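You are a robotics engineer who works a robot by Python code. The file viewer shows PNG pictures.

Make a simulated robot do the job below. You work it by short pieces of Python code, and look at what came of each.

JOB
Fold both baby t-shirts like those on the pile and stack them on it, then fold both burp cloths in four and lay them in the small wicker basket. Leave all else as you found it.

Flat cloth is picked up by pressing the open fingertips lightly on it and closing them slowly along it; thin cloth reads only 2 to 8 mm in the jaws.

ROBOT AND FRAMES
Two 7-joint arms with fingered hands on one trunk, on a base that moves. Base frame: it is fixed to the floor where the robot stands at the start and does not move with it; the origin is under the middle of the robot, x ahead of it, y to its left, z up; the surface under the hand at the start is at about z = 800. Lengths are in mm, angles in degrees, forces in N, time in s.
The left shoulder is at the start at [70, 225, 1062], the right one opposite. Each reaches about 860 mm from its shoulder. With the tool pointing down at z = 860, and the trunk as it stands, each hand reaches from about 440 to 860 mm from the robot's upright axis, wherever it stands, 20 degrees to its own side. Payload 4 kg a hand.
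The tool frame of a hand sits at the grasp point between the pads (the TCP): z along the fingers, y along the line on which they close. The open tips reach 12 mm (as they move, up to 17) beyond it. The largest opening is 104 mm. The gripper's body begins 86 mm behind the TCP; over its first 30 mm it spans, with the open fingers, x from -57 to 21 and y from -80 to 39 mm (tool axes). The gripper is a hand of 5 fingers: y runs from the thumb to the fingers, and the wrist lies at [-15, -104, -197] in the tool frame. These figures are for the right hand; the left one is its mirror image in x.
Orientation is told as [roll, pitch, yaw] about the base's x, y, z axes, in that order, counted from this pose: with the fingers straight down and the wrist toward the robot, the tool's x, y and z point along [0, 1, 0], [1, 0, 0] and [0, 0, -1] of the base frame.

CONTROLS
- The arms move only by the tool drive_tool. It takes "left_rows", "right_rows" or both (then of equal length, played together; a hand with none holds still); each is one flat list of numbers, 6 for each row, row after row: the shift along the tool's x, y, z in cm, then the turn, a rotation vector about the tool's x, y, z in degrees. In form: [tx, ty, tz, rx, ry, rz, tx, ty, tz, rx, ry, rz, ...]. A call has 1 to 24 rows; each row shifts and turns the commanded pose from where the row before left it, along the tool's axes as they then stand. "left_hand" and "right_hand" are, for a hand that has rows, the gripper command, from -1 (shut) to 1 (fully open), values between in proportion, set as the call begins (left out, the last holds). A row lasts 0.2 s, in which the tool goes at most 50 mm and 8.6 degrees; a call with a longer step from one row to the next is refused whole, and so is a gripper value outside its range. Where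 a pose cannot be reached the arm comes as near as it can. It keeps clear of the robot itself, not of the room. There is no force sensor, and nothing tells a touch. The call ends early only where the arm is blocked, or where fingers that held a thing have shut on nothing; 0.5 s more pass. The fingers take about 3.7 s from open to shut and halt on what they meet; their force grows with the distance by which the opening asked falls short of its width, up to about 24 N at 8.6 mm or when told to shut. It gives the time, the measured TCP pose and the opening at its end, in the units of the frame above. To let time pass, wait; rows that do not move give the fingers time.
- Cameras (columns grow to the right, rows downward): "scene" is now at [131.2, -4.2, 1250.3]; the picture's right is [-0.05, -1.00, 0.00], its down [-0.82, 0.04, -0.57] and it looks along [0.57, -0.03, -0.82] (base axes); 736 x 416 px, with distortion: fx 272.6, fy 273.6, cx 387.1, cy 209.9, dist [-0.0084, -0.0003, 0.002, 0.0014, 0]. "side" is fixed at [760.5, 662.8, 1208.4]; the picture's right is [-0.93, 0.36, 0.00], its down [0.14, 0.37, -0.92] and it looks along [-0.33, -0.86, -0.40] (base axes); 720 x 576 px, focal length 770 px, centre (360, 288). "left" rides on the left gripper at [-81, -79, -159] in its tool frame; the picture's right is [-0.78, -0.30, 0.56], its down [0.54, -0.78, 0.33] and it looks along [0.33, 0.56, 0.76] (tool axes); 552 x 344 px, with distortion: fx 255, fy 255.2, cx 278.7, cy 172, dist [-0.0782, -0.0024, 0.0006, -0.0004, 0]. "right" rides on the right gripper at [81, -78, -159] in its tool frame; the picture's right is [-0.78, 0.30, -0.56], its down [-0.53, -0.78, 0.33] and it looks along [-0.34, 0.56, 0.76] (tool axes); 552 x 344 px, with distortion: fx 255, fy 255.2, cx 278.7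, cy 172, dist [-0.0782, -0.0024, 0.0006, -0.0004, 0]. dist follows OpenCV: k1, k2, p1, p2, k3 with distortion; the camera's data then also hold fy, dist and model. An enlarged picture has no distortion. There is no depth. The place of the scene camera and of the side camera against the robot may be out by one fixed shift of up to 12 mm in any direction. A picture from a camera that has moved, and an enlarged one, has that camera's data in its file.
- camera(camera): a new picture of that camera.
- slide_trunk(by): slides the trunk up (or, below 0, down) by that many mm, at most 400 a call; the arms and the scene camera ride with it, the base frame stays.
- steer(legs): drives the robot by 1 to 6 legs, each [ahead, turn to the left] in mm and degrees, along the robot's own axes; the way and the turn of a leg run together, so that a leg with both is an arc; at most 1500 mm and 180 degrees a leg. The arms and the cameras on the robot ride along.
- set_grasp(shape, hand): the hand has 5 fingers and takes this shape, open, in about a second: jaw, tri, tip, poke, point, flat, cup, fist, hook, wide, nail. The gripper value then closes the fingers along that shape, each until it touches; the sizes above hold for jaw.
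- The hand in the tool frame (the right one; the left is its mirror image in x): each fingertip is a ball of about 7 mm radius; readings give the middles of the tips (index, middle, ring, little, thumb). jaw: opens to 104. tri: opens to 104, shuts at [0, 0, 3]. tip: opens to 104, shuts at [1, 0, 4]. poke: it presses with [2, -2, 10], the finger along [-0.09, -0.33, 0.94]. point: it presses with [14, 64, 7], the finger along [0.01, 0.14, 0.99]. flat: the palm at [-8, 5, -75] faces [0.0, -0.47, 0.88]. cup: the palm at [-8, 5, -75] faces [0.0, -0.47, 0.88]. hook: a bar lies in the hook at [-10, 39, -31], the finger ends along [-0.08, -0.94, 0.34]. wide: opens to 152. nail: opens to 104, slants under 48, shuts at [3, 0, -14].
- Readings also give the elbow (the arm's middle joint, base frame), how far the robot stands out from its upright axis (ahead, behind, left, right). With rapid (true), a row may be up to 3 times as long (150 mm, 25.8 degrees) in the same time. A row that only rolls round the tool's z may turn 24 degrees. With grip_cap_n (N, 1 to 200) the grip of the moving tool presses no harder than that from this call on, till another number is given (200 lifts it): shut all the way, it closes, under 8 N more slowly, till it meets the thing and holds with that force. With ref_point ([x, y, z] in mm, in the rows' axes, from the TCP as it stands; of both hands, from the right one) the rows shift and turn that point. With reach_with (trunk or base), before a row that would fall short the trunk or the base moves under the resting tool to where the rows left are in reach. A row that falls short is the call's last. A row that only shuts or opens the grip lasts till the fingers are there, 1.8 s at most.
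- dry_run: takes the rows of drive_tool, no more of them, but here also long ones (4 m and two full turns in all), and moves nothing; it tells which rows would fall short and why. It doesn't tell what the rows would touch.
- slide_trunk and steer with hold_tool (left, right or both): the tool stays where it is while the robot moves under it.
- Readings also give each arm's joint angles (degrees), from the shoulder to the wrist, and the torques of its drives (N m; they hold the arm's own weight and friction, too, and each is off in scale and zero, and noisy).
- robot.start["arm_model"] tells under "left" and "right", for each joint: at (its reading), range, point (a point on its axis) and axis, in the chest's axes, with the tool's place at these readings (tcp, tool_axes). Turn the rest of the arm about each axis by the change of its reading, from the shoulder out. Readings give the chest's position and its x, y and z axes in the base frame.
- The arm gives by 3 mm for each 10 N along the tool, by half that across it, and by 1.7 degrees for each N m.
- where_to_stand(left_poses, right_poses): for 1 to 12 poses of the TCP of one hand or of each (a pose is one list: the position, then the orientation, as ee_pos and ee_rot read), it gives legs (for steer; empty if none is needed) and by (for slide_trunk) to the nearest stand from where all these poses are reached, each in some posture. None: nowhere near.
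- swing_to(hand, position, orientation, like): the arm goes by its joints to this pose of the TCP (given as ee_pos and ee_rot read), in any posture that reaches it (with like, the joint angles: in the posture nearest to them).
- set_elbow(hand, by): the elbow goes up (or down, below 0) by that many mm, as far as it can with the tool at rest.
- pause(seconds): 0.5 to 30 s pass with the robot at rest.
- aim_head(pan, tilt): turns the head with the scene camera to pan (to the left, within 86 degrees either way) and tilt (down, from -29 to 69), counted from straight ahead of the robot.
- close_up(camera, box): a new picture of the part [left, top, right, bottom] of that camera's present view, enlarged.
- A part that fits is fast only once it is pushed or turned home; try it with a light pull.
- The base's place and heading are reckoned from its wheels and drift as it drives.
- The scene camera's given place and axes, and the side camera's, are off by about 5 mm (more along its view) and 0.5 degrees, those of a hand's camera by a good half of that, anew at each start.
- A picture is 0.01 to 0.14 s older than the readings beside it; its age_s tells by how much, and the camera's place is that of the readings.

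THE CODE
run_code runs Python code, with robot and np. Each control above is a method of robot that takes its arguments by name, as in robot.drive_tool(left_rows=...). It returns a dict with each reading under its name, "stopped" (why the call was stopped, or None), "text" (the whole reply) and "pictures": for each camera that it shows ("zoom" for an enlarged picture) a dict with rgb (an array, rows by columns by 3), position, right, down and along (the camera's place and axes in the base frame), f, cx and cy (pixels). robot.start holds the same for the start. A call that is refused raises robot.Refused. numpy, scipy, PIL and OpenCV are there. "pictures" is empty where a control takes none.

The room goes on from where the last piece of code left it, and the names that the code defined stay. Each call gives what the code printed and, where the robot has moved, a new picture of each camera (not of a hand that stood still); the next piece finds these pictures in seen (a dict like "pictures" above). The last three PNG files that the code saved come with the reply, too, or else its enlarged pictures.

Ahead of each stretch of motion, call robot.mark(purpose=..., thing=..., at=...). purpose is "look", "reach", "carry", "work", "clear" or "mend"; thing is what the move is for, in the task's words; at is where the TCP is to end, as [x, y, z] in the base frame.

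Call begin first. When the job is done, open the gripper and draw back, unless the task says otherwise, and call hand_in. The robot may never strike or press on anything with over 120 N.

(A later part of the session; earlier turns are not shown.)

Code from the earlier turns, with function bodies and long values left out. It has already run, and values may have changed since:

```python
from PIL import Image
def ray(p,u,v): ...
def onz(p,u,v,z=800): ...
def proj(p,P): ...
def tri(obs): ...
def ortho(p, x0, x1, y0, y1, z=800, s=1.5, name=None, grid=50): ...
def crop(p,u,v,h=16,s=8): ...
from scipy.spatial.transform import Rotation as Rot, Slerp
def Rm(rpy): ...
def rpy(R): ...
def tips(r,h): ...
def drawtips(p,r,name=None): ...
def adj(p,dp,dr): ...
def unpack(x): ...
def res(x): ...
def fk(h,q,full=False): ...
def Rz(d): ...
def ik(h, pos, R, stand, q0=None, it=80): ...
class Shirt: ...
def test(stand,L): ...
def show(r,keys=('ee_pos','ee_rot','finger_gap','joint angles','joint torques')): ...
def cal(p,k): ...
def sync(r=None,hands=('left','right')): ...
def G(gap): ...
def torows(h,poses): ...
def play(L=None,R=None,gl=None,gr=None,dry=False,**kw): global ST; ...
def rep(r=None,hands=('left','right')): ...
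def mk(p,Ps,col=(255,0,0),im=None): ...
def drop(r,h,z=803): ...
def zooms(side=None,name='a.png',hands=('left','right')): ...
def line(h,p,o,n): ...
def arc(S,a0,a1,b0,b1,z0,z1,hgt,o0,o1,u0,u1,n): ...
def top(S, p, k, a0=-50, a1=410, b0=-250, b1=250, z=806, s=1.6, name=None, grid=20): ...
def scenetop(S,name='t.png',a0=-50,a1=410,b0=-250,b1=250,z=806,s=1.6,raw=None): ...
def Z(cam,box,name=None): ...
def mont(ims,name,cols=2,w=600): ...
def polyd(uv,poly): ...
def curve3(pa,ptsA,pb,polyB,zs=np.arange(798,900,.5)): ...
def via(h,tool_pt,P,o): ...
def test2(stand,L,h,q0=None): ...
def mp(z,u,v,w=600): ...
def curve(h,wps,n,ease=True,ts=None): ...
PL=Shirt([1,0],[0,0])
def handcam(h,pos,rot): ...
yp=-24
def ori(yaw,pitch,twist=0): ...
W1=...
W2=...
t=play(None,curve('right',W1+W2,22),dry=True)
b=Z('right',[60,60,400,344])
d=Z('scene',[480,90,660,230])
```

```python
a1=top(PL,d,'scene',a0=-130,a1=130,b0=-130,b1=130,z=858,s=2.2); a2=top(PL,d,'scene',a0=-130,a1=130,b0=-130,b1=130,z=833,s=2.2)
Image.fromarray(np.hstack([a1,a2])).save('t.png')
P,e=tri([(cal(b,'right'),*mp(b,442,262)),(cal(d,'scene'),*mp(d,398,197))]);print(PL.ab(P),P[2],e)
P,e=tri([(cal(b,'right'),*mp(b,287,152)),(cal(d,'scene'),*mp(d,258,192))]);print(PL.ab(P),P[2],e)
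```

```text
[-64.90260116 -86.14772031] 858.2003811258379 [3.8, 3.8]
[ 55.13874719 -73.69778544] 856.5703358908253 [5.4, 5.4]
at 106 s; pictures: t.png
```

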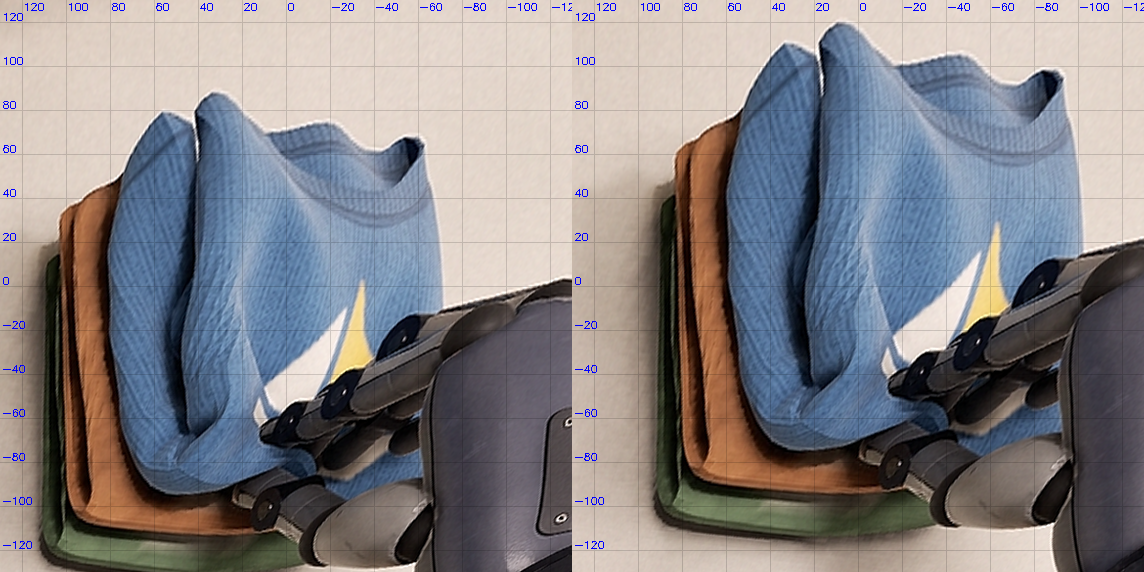

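```python
play(None,line('right',PL.P(10,-80,858),ori(yp,-35,4),2))
robot.mark(purpose='clear',thing='folded blue baby t-shirt',at=PL.P(-10,-95,975).tolist())
R=line('right',PL.P(10,-84,862),ori(yp,-33,3),6)
play(None,R,None,28,grip_cap_n=200); rep(hands=['right'])
play(None,curve('right',[(PL.P(8,-104,890),ori(yp,-24,0)),(PL.P(-25,-85,985),ori(yp-6,-4,0))],9)); rep(hands=['right'])
b=Z('right',[0,60,340,344]); d=Z('scene',[480,90,640,220]); mont([b,d,Z('side',[250,120,410,250])],'a.png')
top(PL,d,'scene',a0=-130,a1=130,b0=-130,b1=130,z=858,s=2.2,name='t.png');
```

```text
t 108.9 stopped None chest [0.1, -0.1, 1057.7]
right [254.8, -564.4, 862.0] [-1.8, -33.1, -20.2] err [-0.2 -0.5  0. ] gap 28.1
   tips [[6.5, 21.1, 4.1], [-10.9, 21.0, 3.7], [-28.5, 21.5, 0.3], [-42.6, 23.5, -12.7], [-0.4, -21.6, 3.1]] low z [862.9 863.7 867.2 879.6 840.6]
   q [117.2, 109.8, -130.1, 131.0, -158.5, 25.8, -124.6] tau [3.25, -5.48, 7.47, 2.06, -0.4, -0.65, -0.07]
t 111.0 stopped None chest [0.3, -0.2, 1057.7]
right [240.0, -596.0, 985.2] [0.1, -3.9, -30.1] err [ 0.2 -0.5  0.2] gap 28.1
   tips [[6.5, 21.1, 4.1], [-10.9, 21.0, 3.7], [-28.5, 21.5, 0.3], [-42.6, 23.5, -12.7], [-0.4, -21.6, 3.1]] low z [975.6 975.9 979.3 992.4 973.6]
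   q [111.6, 90.7, -89.0, 115.7, -100.9, 74.8, -149.3] tau [7.49, -4.98, 7.8, -0.48, -0.62, -0.66, 0.02]
at 111 s; pictures: scene, right, side, a.png, t.png
```

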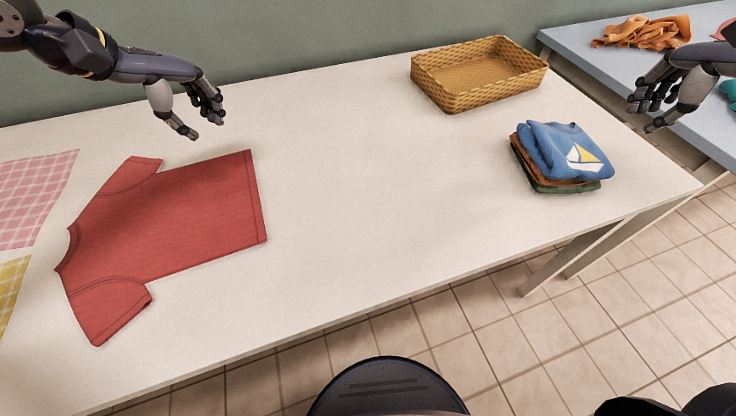

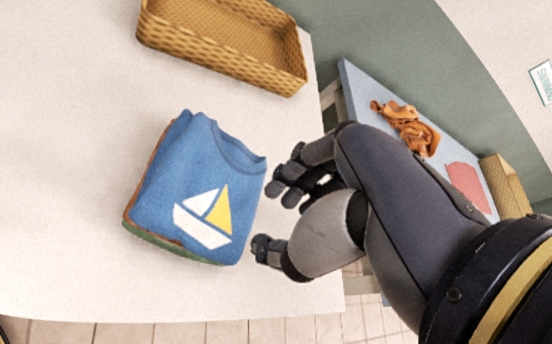

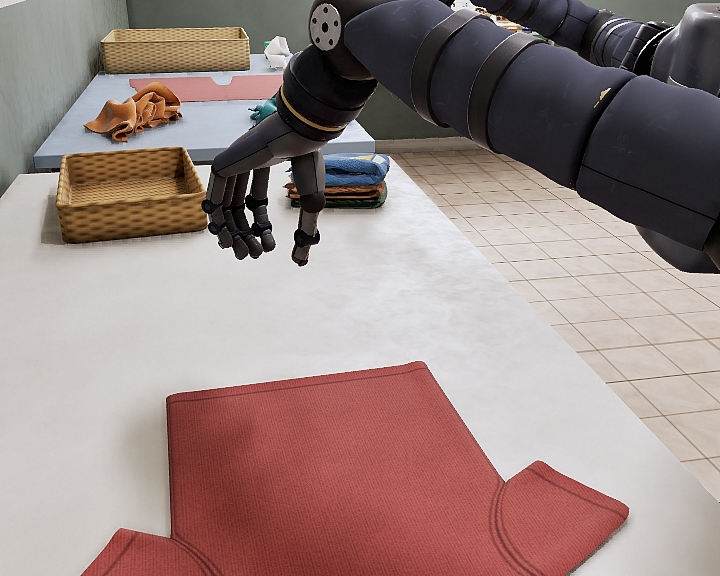

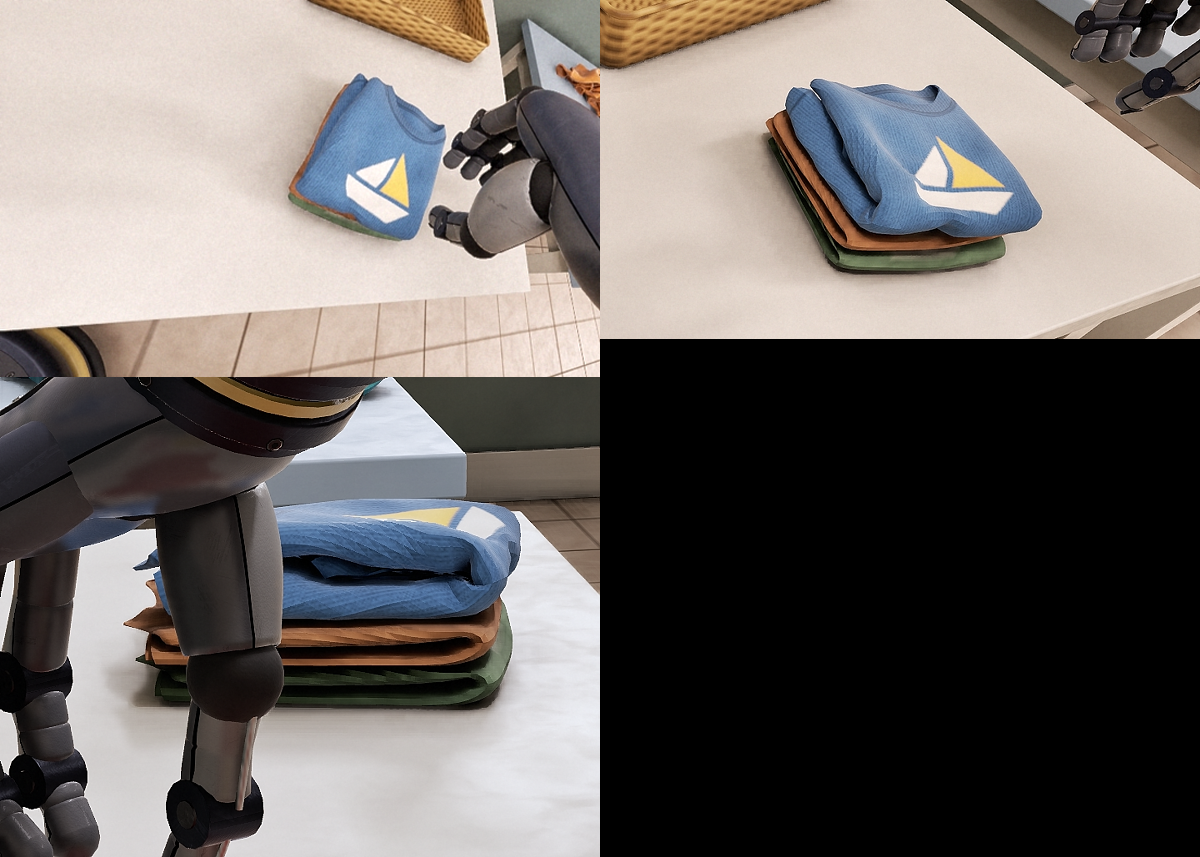

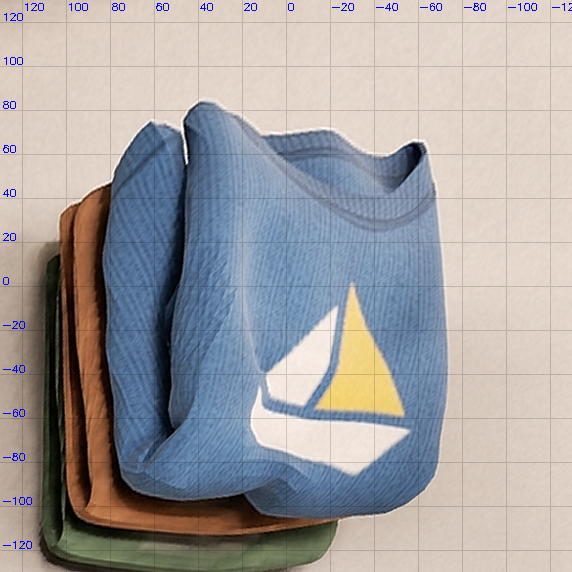

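```python
b=Z('right',[110,95,290,285]); d=Z('scene',[500,105,630,205])
mont([b,d],'a.png',w=800)
a1=top(PL,b,'right',a0=-110,a1=110,b0=-120,b1=120,z=860,s=2.5); a2=top(PL,b,'right',a0=-110,a1=110,b0=-120,b1=120,z=830,s=2.5)
Image.fromarray(np.hstack([a1,a2])).save('t.png')
```

```text
at 111 s; pictures: a.png, t.png
```

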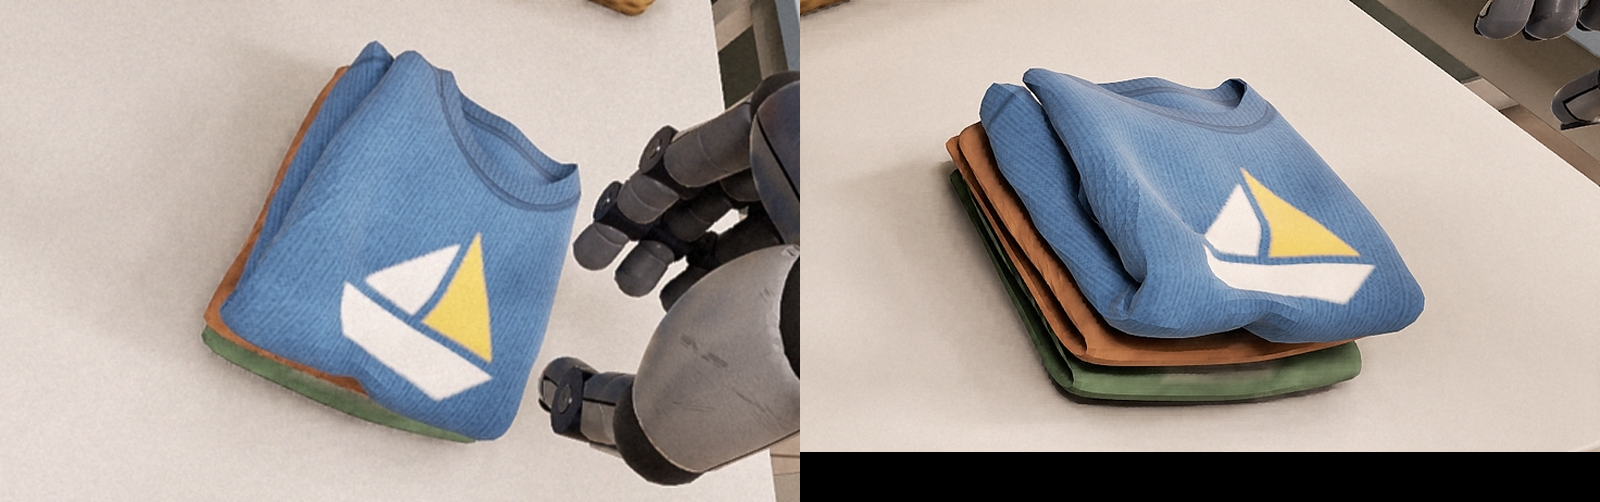

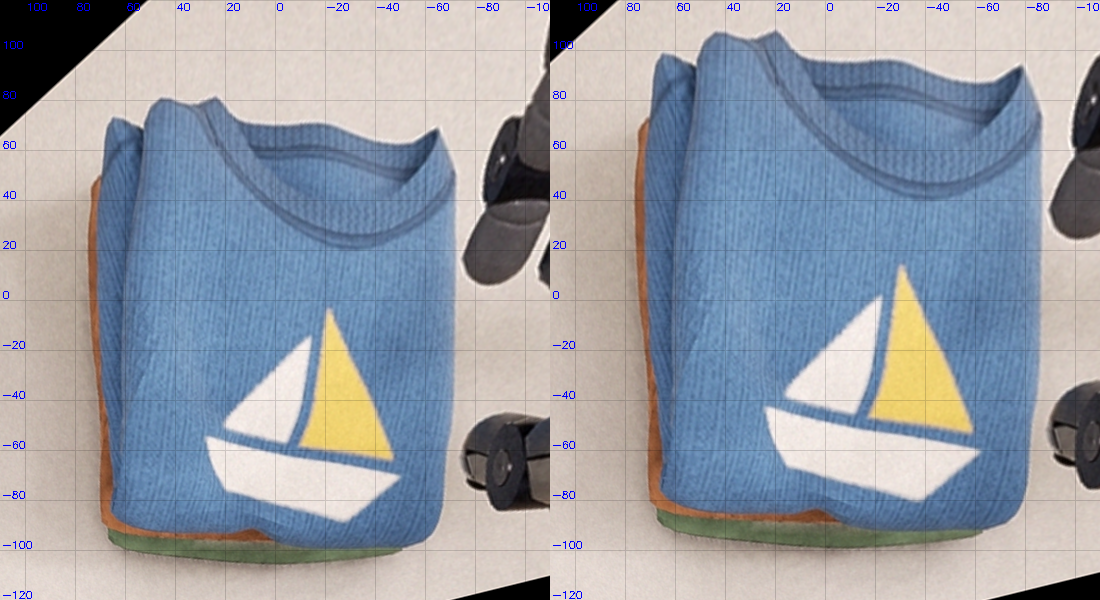

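```python
D=Shirt([708,-27],[443,5]); y=D.yaw; print(y)
keys=[('left',D.P(257,201,811),[0,0,y]),('right',D.P(30,118,811),[0,0,y]),('left',D.P(257,-37,822),[0,-24,y]),('right',D.P(30,46,822),[0,-24,y]),('left',D.P(258,-199,811),[0,0,y]),('right',D.P(116,-76,821),[0,-12,y]),('right',D.P(48,-101,815),[0,-8,y]),('left',D.P(258,30,830),[0,22,y]),('right',D.P(38,-70,820),[0,20,y]),('left',D.P(22,0,811),[0,0,y-90]),('left',D.P(295,0,850),[0,-24,y-90]),('left',D.P(200,0,818),[0,14,y-90])]
def test(stand,L):
    out=[]
    for h,p,o in L:
        q,e,m,el=ik(h,p,Rm(o),stand); out.append(f"{h[0]}{'!%d'%e if e>2 else ''} {m.min():.0f}(j{m.argmin()+1})")
    print(stand,' | '.join(out))
for st in [(0,0,12,1060),(50,5,8,1060),(70,10,8,1060),(70,10,2,1060),(70,10,14,1060),(90,15,8,1060),(60,120,-7,1060),(70,10,8,1120)]: test(st,keys)
```

```text
-6.8853978501723185
(0, 0, 12, 1060) l!115 27(j2) | r 37(j5) | l 32(j4) | r 16(j5) | l 12(j4) | r 25(j6) | r 23(j4) | l 34(j6) | r 28(j6) | l 22(j2) | l!26 1(j4) | l 28(j6)
(50, 5, 8, 1060) l 33(j2) | r 36(j5) | l 18(j4) | r 18(j5) | l!13 1(j4) | r 22(j2) | r 19(j4) | l 32(j6) | r 29(j6) | l 35(j2) | l 16(j6) | l 31(j6)
(70, 10, 8, 1060) l 38(j2) | r 35(j5) | l 14(j4) | r 18(j5) | l!45 1(j4) | r 20(j2) | r 16(j4) | l 32(j6) | r 28(j6) | l 37(j2) | l 19(j6) | l 32(j6)
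(70, 10, 2, 1060) l 49(j2) | r 37(j5) | l 10(j4) | r 19(j5) | l!84 1(j4) | r 16(j2) | r 20(j4) | l 31(j6) | r 30(j6) | l 43(j6) | l 21(j6) | l 33(j6)
(70, 10, 14, 1060) l 25(j2) | r 34(j5) | l 19(j4) | r 17(j5) | l!9 1(j4) | r 23(j6) | r 11(j4) | l 33(j6) | r 25(j4) | l 28(j2) | l 16(j6) | l 31(j6)
(90, 15, 8, 1060) l 42(j2) | r 35(j5) | l 10(j4) | r 19(j5) | l!79 1(j4) | r 19(j2) | r 13(j4) | l 32(j6) | r 26(j4) | l 38(j2) | l 21(j6) | l 33(j6)
(60, 120, -7, 1060) l 49(j6) | r 37(j5) | l 6(j4) | r 8(j5) | l!122 1(j4) | r 25(j4) | r 13(j4) | l 30(j6) | r 30(j6) | l 42(j2) | l 34(j6) | l 35(j6)
(70, 10, 8, 1120) l 36(j2) | r 30(j5) | l 19(j4) | r 13(j5) | l!11 1(j4) | r 19(j2) | r 19(j4) | l 36(j6) | r 29(j6) | l 36(j2) | l 20(j6) | l 36(j6)
at 111 s; pictures: none, as the robot has not moved
```

```python
k2=[keys[i] for i in (0,1,2,3,4,5,6,9,10)]
for st in [(50,10,14,1120),(50,10,20,1060),(60,10,18,1120),(70,15,18,1120),(70,15,14,1160),(60,10,10,1160),(40,5,8,1100),(80,15,14,1200)]: test(st,k2)
print(robot.where_to_stand(left_poses=[[*map(float,p),*map(float,o)] for h,p,o in keys if h=='left'],right_poses=[[*map(float,p),*map(float,o)] for h,p,o in keys if h=='right'])['text'])
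```

```text
(50, 10, 14, 1120) l!44 11(j4) | r 29(j5) | l 28(j4) | r 11(j5) | l 7(j4) | r 22(j6) | r 17(j4) | l 25(j2) | l 14(j6)
(50, 10, 20, 1060) l!47 1(j2) | r 32(j5) | l 28(j4) | r 14(j5) | l 8(j4) | r 21(j6) | r 9(j4) | l 16(j2) | l!4 1(j4)
(60, 10, 18, 1120) l!43 16(j2) | r 27(j5) | l 29(j4) | r 10(j5) | l 8(j4) | r 20(j6) | r 13(j4) | l 20(j2) | l 12(j6)
(70, 15, 18, 1120) l!5 1(j4) | r 26(j5) | l 27(j4) | r 10(j5) | l 6(j4) | r 20(j6) | r 12(j4) | l 21(j2) | l 15(j6)
(70, 15, 14, 1160) l 15(j4) | r 24(j5) | l 28(j4) | r 8(j5) | l 7(j4) | r 21(j6) | r 18(j4) | l 26(j2) | l 18(j6)
(60, 10, 10, 1160) l 24(j4) | r 27(j5) | l 27(j4) | r 9(j5) | l 7(j4) | r 21(j2) | r 21(j3) | l 31(j2) | l 18(j6)
(40, 5, 8, 1100) l 24(j4) | r 33(j5) | l 23(j4) | r 14(j5) | l 3(j4) | r 22(j2) | r 22(j4) | l 34(j2) | l 16(j6)
(80, 15, 14, 1200) l 12(j4) | r 21(j5) | l 31(j4) | r 6(j5) | l 11(j4) | r 19(j3) | r 16(j3) | l 26(j2) | l 19(j6)
legs: [[0.0, 45.0], [212.1, 0.0], [0.0, -45.0]]
by: 200.0
at 111 s; pictures: scene, side
```

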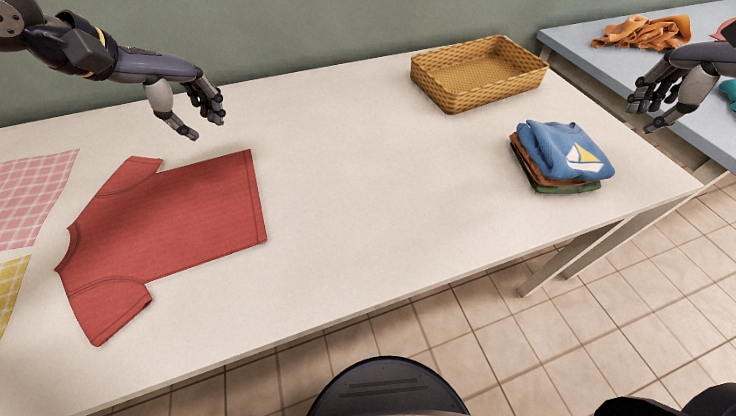

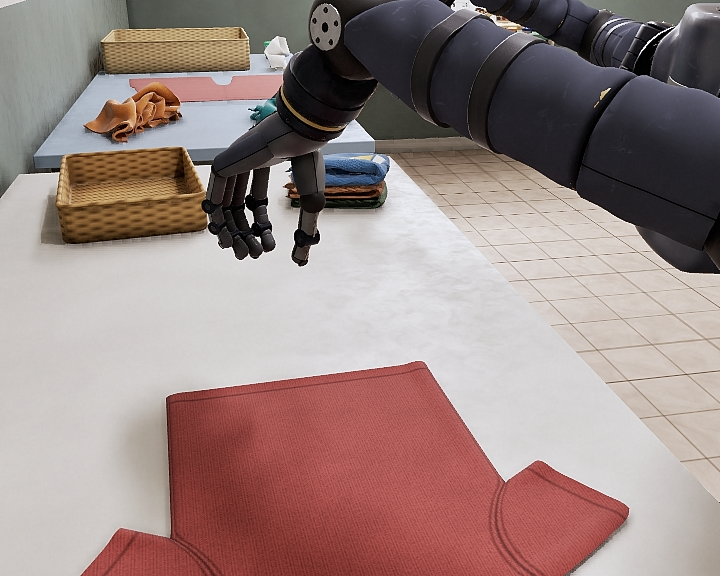

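```python
robot.mark(purpose='reach',thing='red baby t-shirt',at=[546,344,1060])
r=robot.slide_trunk(by=100); print(r['stopped'])
ST=robot.steer(legs=[[64,35]]); sync(); rep()
print(ST['robot x, y, heading'],ST['chest axes'],ST['head pan, tilt'])
zz=scenetop(D,s=1.8);
```

```text
None
t 115.5 stopped None chest [65.1, -9.1, 1157.9]
left [542.6, 353.6, 1059.6] [-0.1, 0.1, -23.6] err [0. 0. 0.] gap 31.9
   tips [[-6.4, 22.1, 5.3], [11.0, 21.6, 4.2], [27.4, 22.2, -0.1], [43.0, 24.7, -13.1], [-0.1, -23.4, 2.1]] low z [1047.3 1048.3 1052.6 1065.6 1050.5]
   q [97.8, 65.8, -82.0, 105.7, 93.3, -67.0, 6.7] tau [12.59, -2.78, 7.31, -0.95, -0.14, 0.81, -0.04]
right [610.7, -347.4, 1084.4] [0.0, -4.0, 6.2] err [0. 0. 0.] gap 28.1
   tips [[6.5, 21.1, 4.1], [-10.9, 21.0, 3.7], [-28.5, 21.5, 0.3], [-42.6, 23.5, -12.7], [-0.4, -21.6, 3.1]] low z [1074.8 1075.2 1078.6 1091.7 1072.8]
   q [110.2, 90.8, -87.8, 115.9, -101.0, 74.7, -149.2] tau [7.24, -4.52, 7.33, -0.62, -0.51, -0.76, -0.09]
[64.1, -14.1, 11.0] [[0.9814, 0.1921, 0.0001], [-0.1921, 0.9814, 0.0002], [-0.0001, -0.0002, 1.0]] [-4.9, 55.0]
at 115 s; pictures: scene, right, left, side, t.png
```

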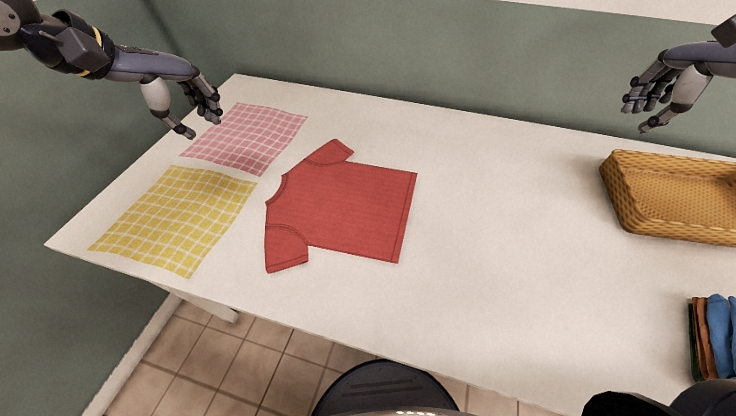

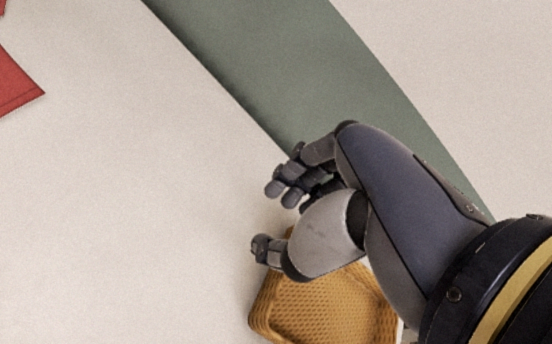

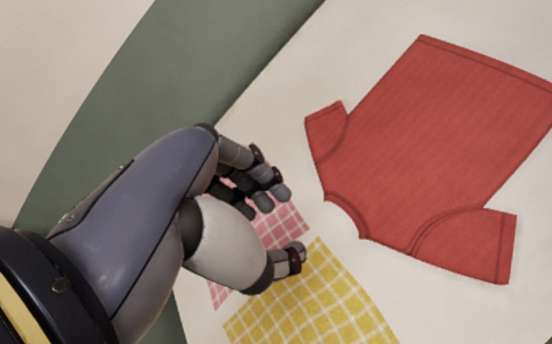

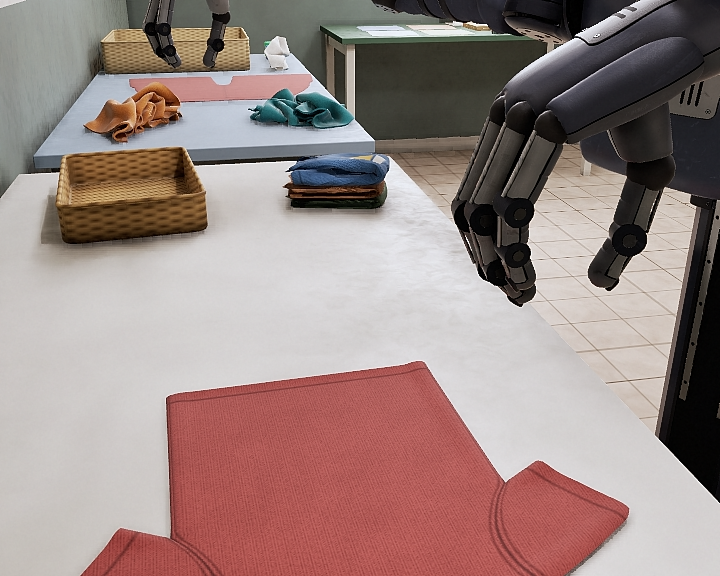

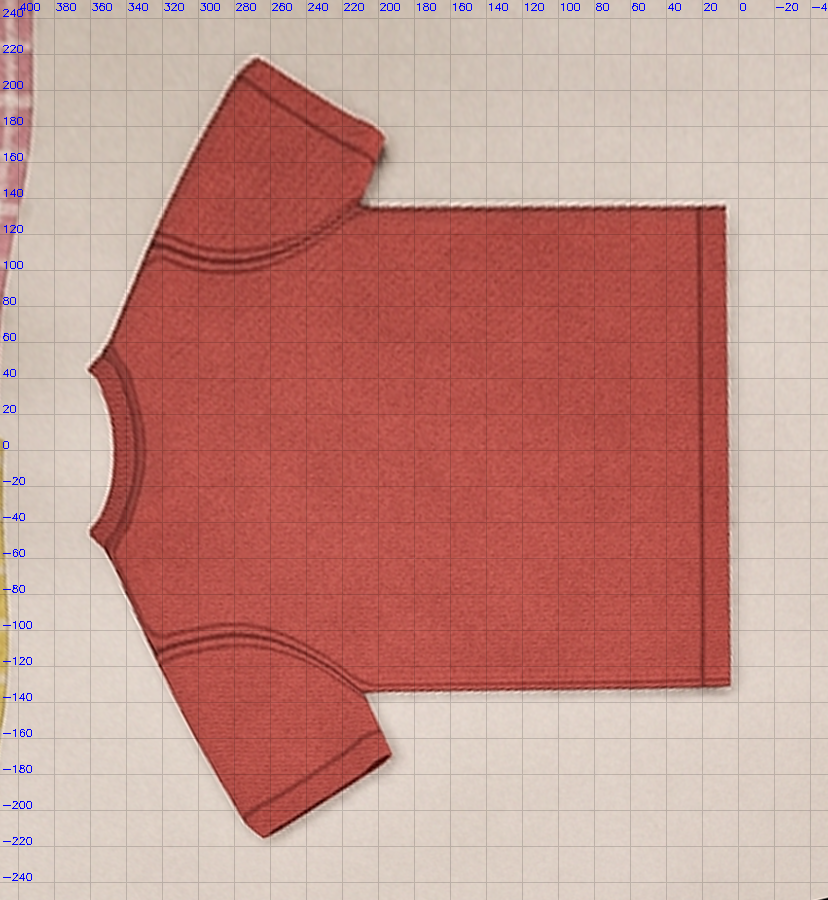

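```python
cl=cal(seen['left'],'left');cr=cal(seen['right'],'right')
print([D.ab(onz(cl,*q,805)).round(0) for q in [(303,117),(420,34),(508,285),(516,213)]],D.ab(onz(cr,46,94,805)))
S4=dict(seen)
D.H=D.H+4*D.a
pl=D.P(258,217+7-23,835); pr=D.P(29,134+8-23,835)
L=curve('left',[(D.P(275,150,925),[0,0,y-4]),(pl,[0,0,y])],15); R=curve('right',[(D.P(-15,105,925),[0,0,y+2]),(pr,[0,0,y])],15)
print(play(L,R,dry=True))
robot.mark(purpose='reach',thing='red baby t-shirt, far sleeve and hem corner',at=pl.tolist())
play(L,R,32,32); rep()
zl=Z('left',[230,160,430,290]); zr=Z('right',[150,130,350,290])
mont([mk(cal(zl,'left'),drop(ST,'left')),mk(cal(zr,'right'),drop(ST,'right'))],'a.png')
```

```text
[array([269., 223.]), array([  5., 137.]), array([ 266., -219.]), array([ 190., -170.])] [  1.64594265 136.86685399]
every row is in reach
left fingertips at the last pose, as now bent (base frame): [[827.0, 217.0, 831.0], [830.0, 234.0, 831.0], [832.0, 250.0, 835.0], [836.0, 265.0, 848.0], [784.0, 228.0, 833.0]]
right fingertips at the last pose, as now bent (base frame): [[719.0, 11.0, 831.0], [717.0, -6.0, 831.0], [715.0, -22.0, 835.0], [716.0, -38.0, 848.0], [675.0, 11.0, 832.0]]
t 119.0 stopped None chest [65.1, -8.7, 1158.6]
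left [806.4, 225.7, 834.3] [-0.1, 0.3, -7.1] err [-0.1  0.7 -0.7] gap 33.1
   tips [[-5.7, 23.5, 3.5], [10.9, 24.0, 3.5], [28.5, 23.4, 0.3], [42.6, 26.1, -12.2], [0.5, -23.2, 3.0]] low z [823.7 823.7 826.8 839.3 824.4]
   q [77.6, 6.2, -87.5, 30.0, 77.7, -43.5, 8.6] tau [22.68, -0.41, 3.81, 1.25, -0.12, 0.78, 0.05]
right [697.4, 7.9, 835.2] [0.0, 0.1, -6.7] err [-0.2  0.4  0.2] gap 31.9
   tips [[6.5, 23.5, 4.3], [-11.3, 22.9, 3.7], [-28.2, 23.2, -0.5], [-42.9, 25.6, -12.7], [0.0, -24.0, 3.9]] low z [823.9 824.5 828.7 840.9 824.3]
   q [83.0, 25.3, -102.3, 88.4, -134.6, 73.1, -86.6] tau [17.46, -0.81, 7.08, 0.01, -0.9, 0.02, -0.02]
at 119 s; pictures: scene, right, left, side, a.png
```

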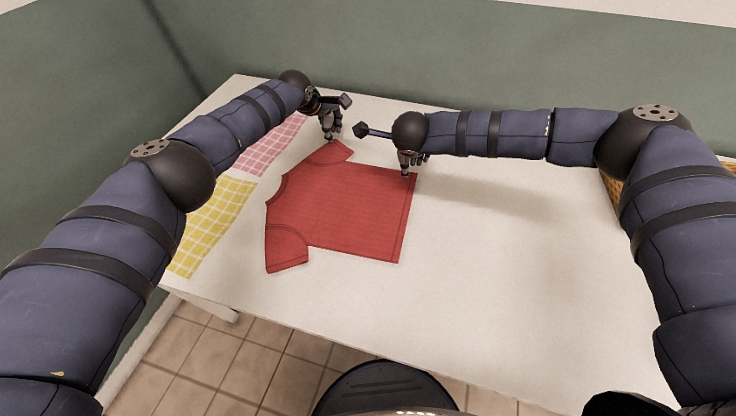

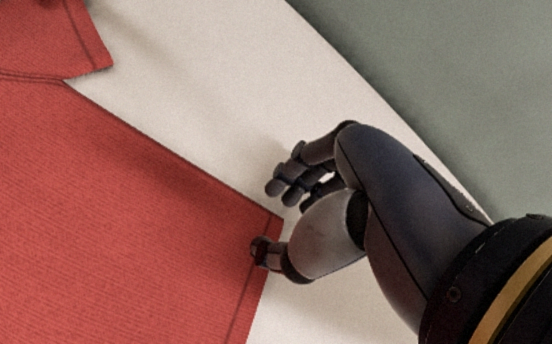

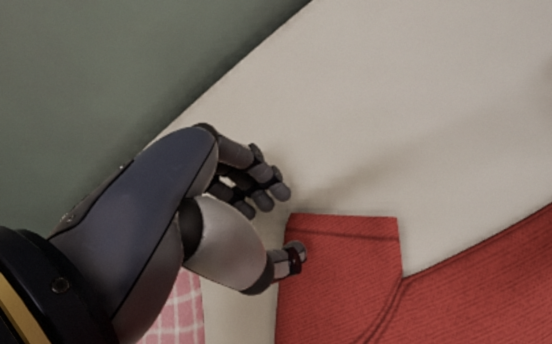

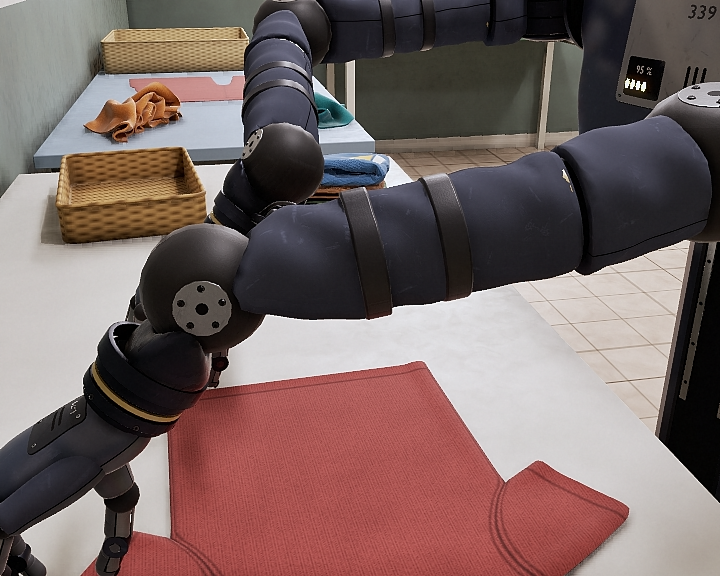

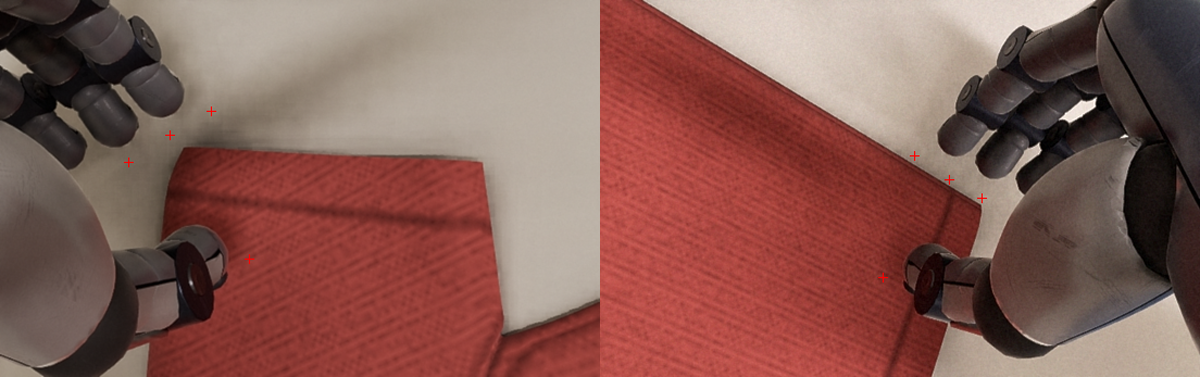

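```python
play(curve('left',[(D.P(260,201,811.3),[0,0,y])],5),curve('right',[(D.P(29,121,811.3),[0,0,y])],5)); rep()
robot.mark(purpose='work',thing='fold far side of red baby t-shirt in',at=D.P(260,-38,823).tolist())
L=line('left',D.P(260,187,810.8),[0,0,y],6); R=line('right',D.P(29,107,810.8),[0,0,y],6)
play(L+L[-1:]*2,R+R[-1:]*2,0,0,grip_cap_n=200); rep()
AL=(D,260,260,187,-36,810.8,823,80,[0,0,y],[0,-24,y]); AR=(D,29,29,107,47,810.8,821,24,[0,0,y],[0,-24,y])
play(arc(*AL,0,.3125,5),arc(*AR,0,.3125,5)); rep()
zooms();
```

```text
t 120.5 stopped None chest [64.9, -8.9, 1158.7]
left [806.7, 227.0, 812.7] [-0.1, 0.3, -7.0] err [0.  0.  1.4] gap 32.3
   tips [[-5.7, 23.5, 3.5], [10.9, 24.0, 3.5], [28.5, 23.4, 0.3], [42.6, 26.1, -12.2], [0.5, -23.2, 3.0]] low z [802.1 802.1 805.2 817.7 802.8]
   q [75.5, 3.8, -86.1, 24.7, 78.6, -41.4, 4.6] tau [20.49, -1.31, 2.95, 1.0, -0.17, 0.37, 0.02]
right [699.1, 7.7, 812.5] [0.1, 0.1, -6.7] err [-0.5  0.4  1.2] gap 32.3
   tips [[6.5, 23.5, 4.3], [-11.3, 22.9, 3.7], [-28.2, 23.2, -0.5], [-42.9, 25.6, -12.7], [0.0, -24.0, 3.9]] low z [801.2 801.7 805.9 818.1 801.6]
   q [80.8, 24.5, -103.2, 86.2, -136.4, 71.1, -85.9] tau [16.89, 0.63, 6.33, 0.33, -0.55, 0.06, -0.1]
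t 122.6 stopped None chest [64.3, -8.9, 1158.6]
left [792.6, 229.0, 812.8] [-0.1, 0.1, -7.0] err [-0.2  0.3  2. ] gap 0.0
   tips [[-5.9, 6.4, 4.6], [10.4, -2.0, 2.1], [27.7, -1.4, 0.2], [43.4, 1.9, -12.2], [1.8, -1.7, 3.8]] low z [801.2 803.7 805.6 817.9 802. ]
   q [75.6, 9.9, -88.6, 36.6, 74.1, -41.8, 13.7] tau [19.57, -0.92, 3.66, 1.26, -0.04, 0.41, 0.0]
right [685.7, 9.2, 813.0] [0.1, 0.0, -6.8] err [0.  0.3 2.2] gap 0.0
   tips [[5.5, 4.2, 5.3], [-9.8, 1.8, 3.9], [-27.5, 0.5, 0.5], [-42.9, 2.2, -11.9], [1.3, -9.8, 3.7]] low z [800.7 802.1 805.5 817.8 802.3]
   q [80.8, 24.9, -103.4, 89.0, -137.2, 72.8, -83.9] tau [15.2, 0.25, 6.05, 0.55, -0.42, -0.05, -0.1]
t 124.2 stopped None chest [65.3, -8.7, 1158.1]
left [743.9, 234.7, 880.4] [-0.1, -7.6, -6.9] err [0.3 0.1 0.4] gap 0.0
   tips [[-7.2, 5.9, 4.0], [10.4, -2.0, 2.1], [27.7, -1.4, 0.2], [43.4, 1.9, -12.2], [0.9, -2.3, 1.8]] low z [870.2 871.  873.  885.7 871.3]
   q [81.5, 28.8, -93.2, 73.5, 56.9, -43.2, 41.5] tau [20.08, -0.74, 7.32, 0.33, -0.35, 0.62, -0.03]
right [673.0, 11.2, 833.1] [0.1, -7.6, -6.7] err [0.6 0.7 0.1] gap 0.0
   tips [[6.8, 4.1, 5.7], [-8.6, 1.4, 5.2], [-27.5, 0.5, 0.5], [-42.9, 2.2, -11.9], [1.3, -9.8, 3.7]] low z [821.  821.1 825.6 838.1 821.1]
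   q [82.1, 25.6, -105.2, 97.2, -145.5, 78.9, -76.2] tau [17.23, 0.33, 7.64, 0.95, -0.82, 0.3, -0.08]
at 124 s; pictures: scene, right, left, side, a.png
```

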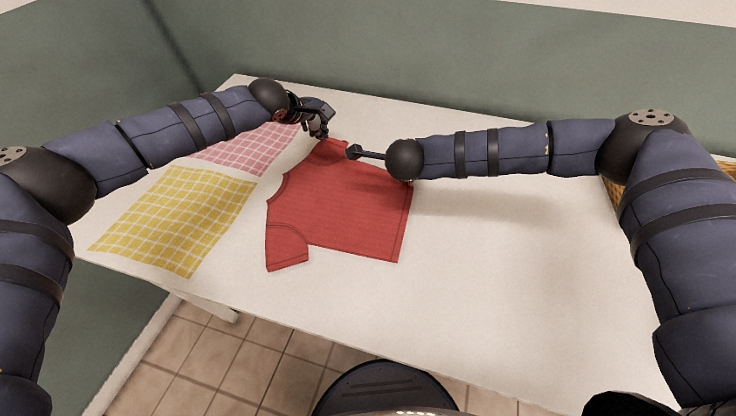

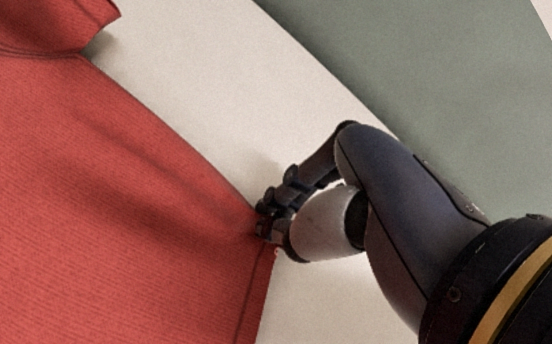

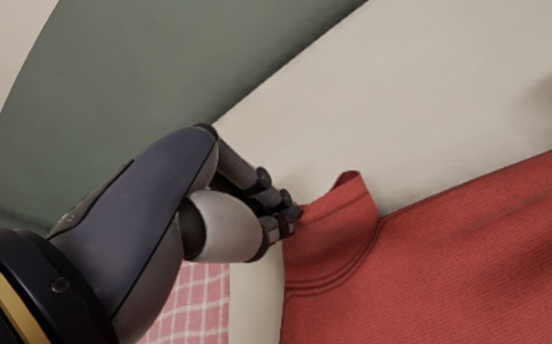

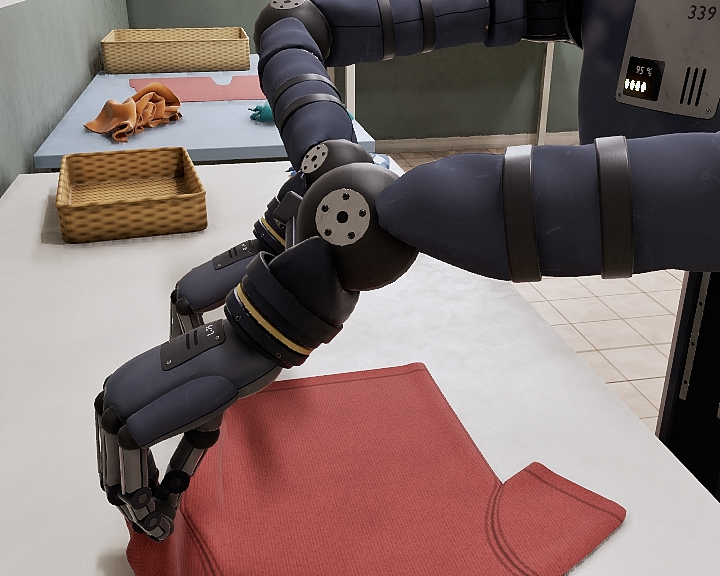

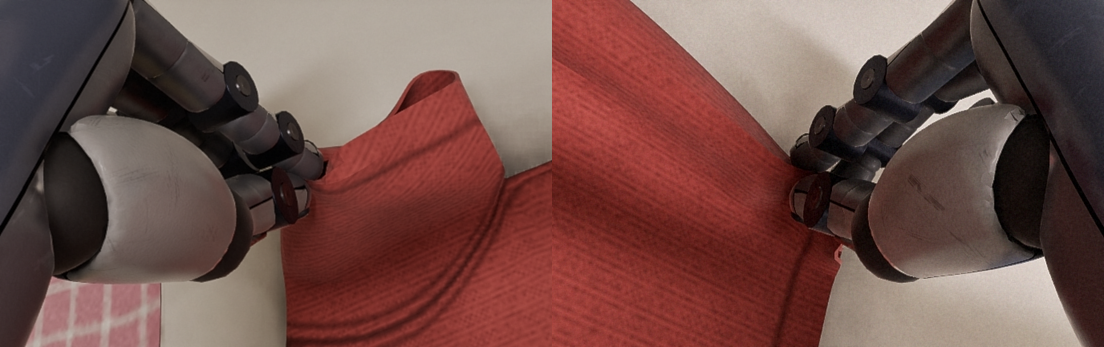

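```python
play(arc(*AL,.3125,1,11),arc(*AR,.3125,1,11)); rep()
scenetop(D,b0=-240,b1=140,s=1.8);
mont([Z('left',[200,60,460,300]),Z('right',[60,60,340,300]),Z('side',[180,330,480,576])],'a.png')
```

```text
t 127.2 stopped None chest [65.3, -8.7, 1159.7]
left [571.4, 255.9, 822.0] [-0.3, -23.8, -6.6] err [-0.   0.5 -1. ] gap 0.0
   tips [[-7.2, 5.9, 4.0], [10.4, -2.0, 2.1], [27.7, -1.4, 0.2], [43.4, 1.9, -12.2], [0.9, -2.3, 1.8]] low z [813.8 812.2 814.1 826.7 812.4]
   q [57.4, 56.3, -89.5, 116.0, -2.4, -44.1, 82.3] tau [12.03, 2.51, 7.22, 2.95, -0.74, 0.23, 0.0]
right [626.1, 17.1, 821.5] [-0.1, -23.8, -6.6] err [-0.   1.   0.5] gap 0.0
   tips [[6.8, 4.1, 5.7], [-8.6, 1.4, 5.2], [-27.5, 0.5, 0.5], [-42.9, 2.2, -11.9], [1.3, -9.8, 3.7]] low z [810.9 810.3 814.3 826.3 807.2]
   q [83.0, 18.7, -119.7, 106.8, -161.5, 93.3, -55.1] tau [16.26, 0.34, 6.52, 0.95, -0.73, 0.55, -0.09]
at 127 s; pictures: scene, right, left, side, t.png, a.png
```

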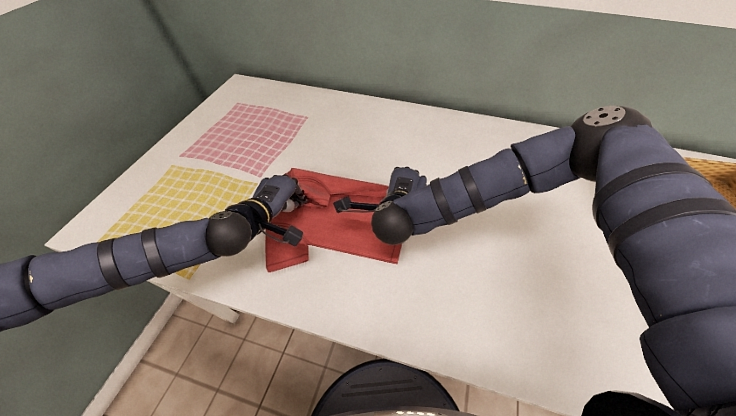

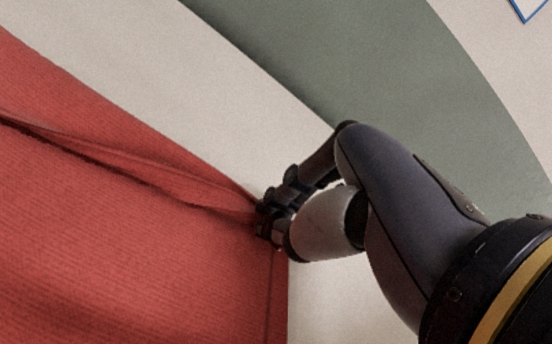

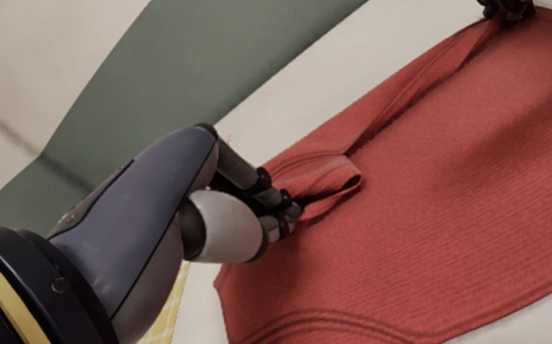

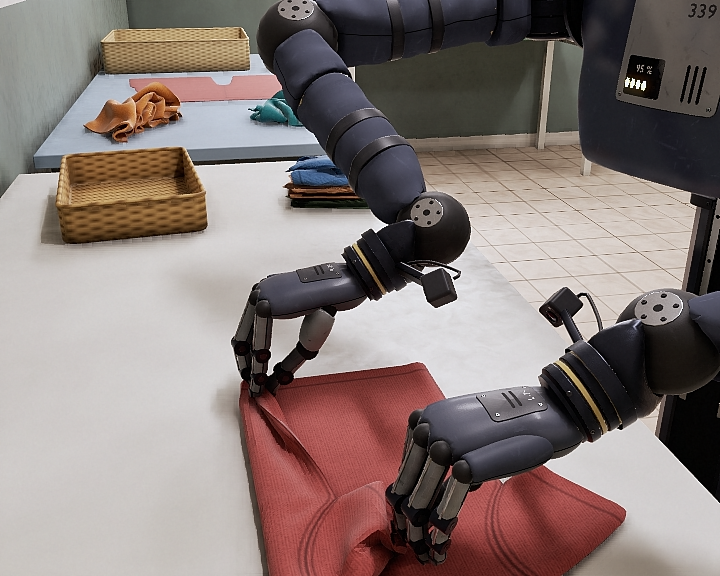

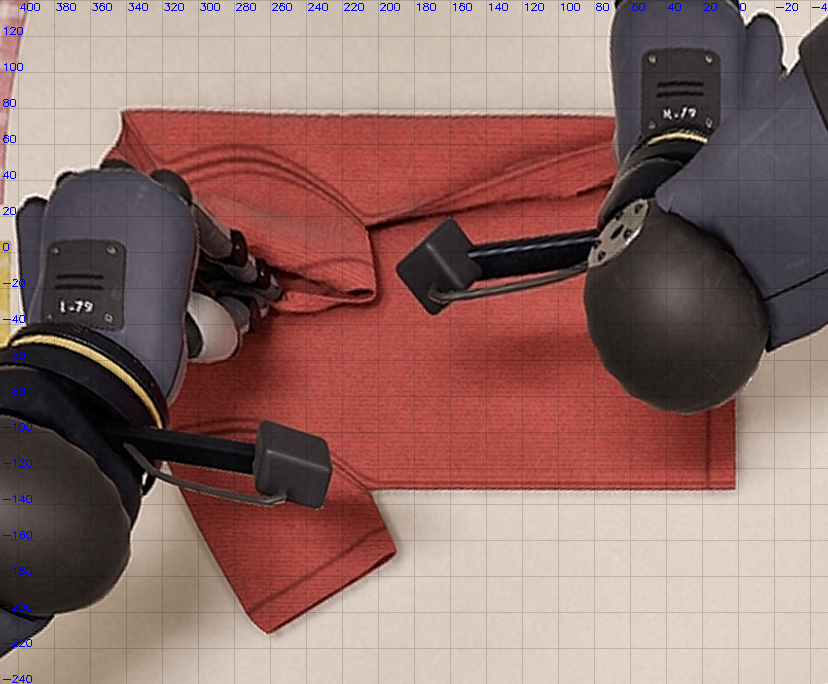

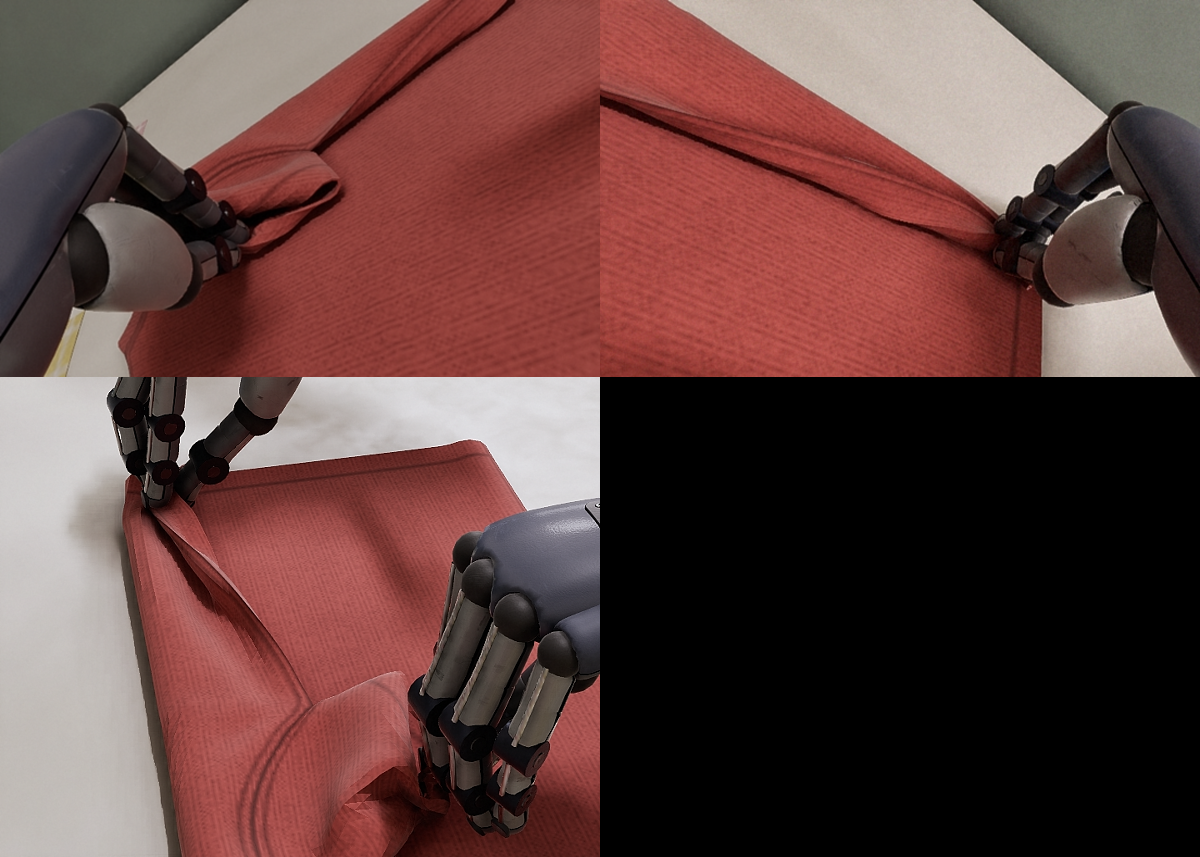

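```python
fi=[0,22,4]
robot.mark(purpose='clear',thing='red baby t-shirt, smoothing the folded edge',at=D.P(258,-95,824).tolist())
L=curve('left',[(D.P(258,-32,827),[0,-8,y]),via('left',fi,D.P(256,0,823),[0,10,y])],8,ts=[0,.5,1])
R=curve('right',[(D.P(31,48,825),[0,-8,y]),via('right',fi,D.P(34,74,821),[0,10,y])],8,ts=[0,.5,1])
play(L,R,30,30)
m0=[Z('left',[200,100,420,300]),Z('right',[120,100,340,300])]
L=curve('left',[via('left',fi,D.P(256,-20,817),[0,12,y]),via('left',fi,D.P(256,-45,815),[0,12,y]),via('left',fi,D.P(256,-72,817),[0,12,y])],10,ts=[0,.3,.62,1])
R=curve('right',[via('right',fi,D.P(34,55,816),[0,12,y]),via('right',fi,D.P(34,32,814),[0,12,y]),via('right',fi,D.P(34,5,816),[0,12,y])],10,ts=[0,.3,.62,1])
play(L,R)
robot.mark(purpose='reach',thing='red baby t-shirt, near sleeve',at=D.P(259,-194,840).tolist())
L=curve('left',[(D.P(258,-135,852),[0,5,y]),(D.P(259,-194,842),[0,-2,y])],9)
R=curve('right',[(D.P(32,-55,855),[0,4,y]),(D.P(30,-120,862),[0,-6,y])],9)
t=play(L,R,dry=True);print(t)
if t.startswith('every'): play(L,R,32,64)
rep()
scenetop(D,b0=-240,b1=140,s=1.8);
mont(m0+[Z('left',[200,0,552,300]),Z('right',[0,0,340,300]),Z('side',[180,330,480,576])],'a.png')
```

```text
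every row is in reach
left fingertips at the last pose, as now bent (base frame): [[436.0, 265.0, 838.0], [438.0, 282.0, 838.0], [440.0, 298.0, 841.0], [443.0, 313.0, 854.0], [392.0, 276.0, 838.0]]
right fingertips at the last pose, as now bent (base frame): [[483.0, 41.0, 861.0], [481.0, 24.0, 861.0], [479.0, 8.0, 865.0], [477.0, -8.0, 877.0], [438.0, 40.0, 857.0]]
t 134.0 stopped None chest [65.3, -8.6, 1156.7]
left [414.1, 273.6, 841.7] [0.1, -1.8, -6.7] err [-0.3  0.2 -0.3] gap 30.8
   tips [[-5.7, 23.0, 4.0], [11.3, 23.4, 4.4], [28.0, 24.1, 0.6], [43.3, 26.0, -12.6], [0.6, -24.2, 2.8]] low z [831.4 831.1 834.9 848.2 831.1]
   q [71.7, 72.8, -100.8, 139.8, 27.6, -56.7, 68.1] tau [9.36, 1.25, 5.38, 2.57, -0.58, 0.36, -0.03]
right [459.7, 37.8, 862.6] [0.0, -5.8, -7.0] err [-0.7  0.7  0.6] gap 61.6
   tips [[6.0, 39.0, 4.4], [-11.0, 39.0, 4.5], [-26.9, 39.1, 0.0], [-42.7, 41.7, -11.2], [0.5, -40.2, 2.7]] low z [855.2 855.1 859.6 871.  848.9]
   q [90.7, 11.2, -113.6, 127.8, -132.9, 103.5, -41.7] tau [13.4, 0.79, 5.67, 0.77, -0.66, 0.48, -0.11]
at 134 s; pictures: scene, right, left, side, t.png, a.png
```

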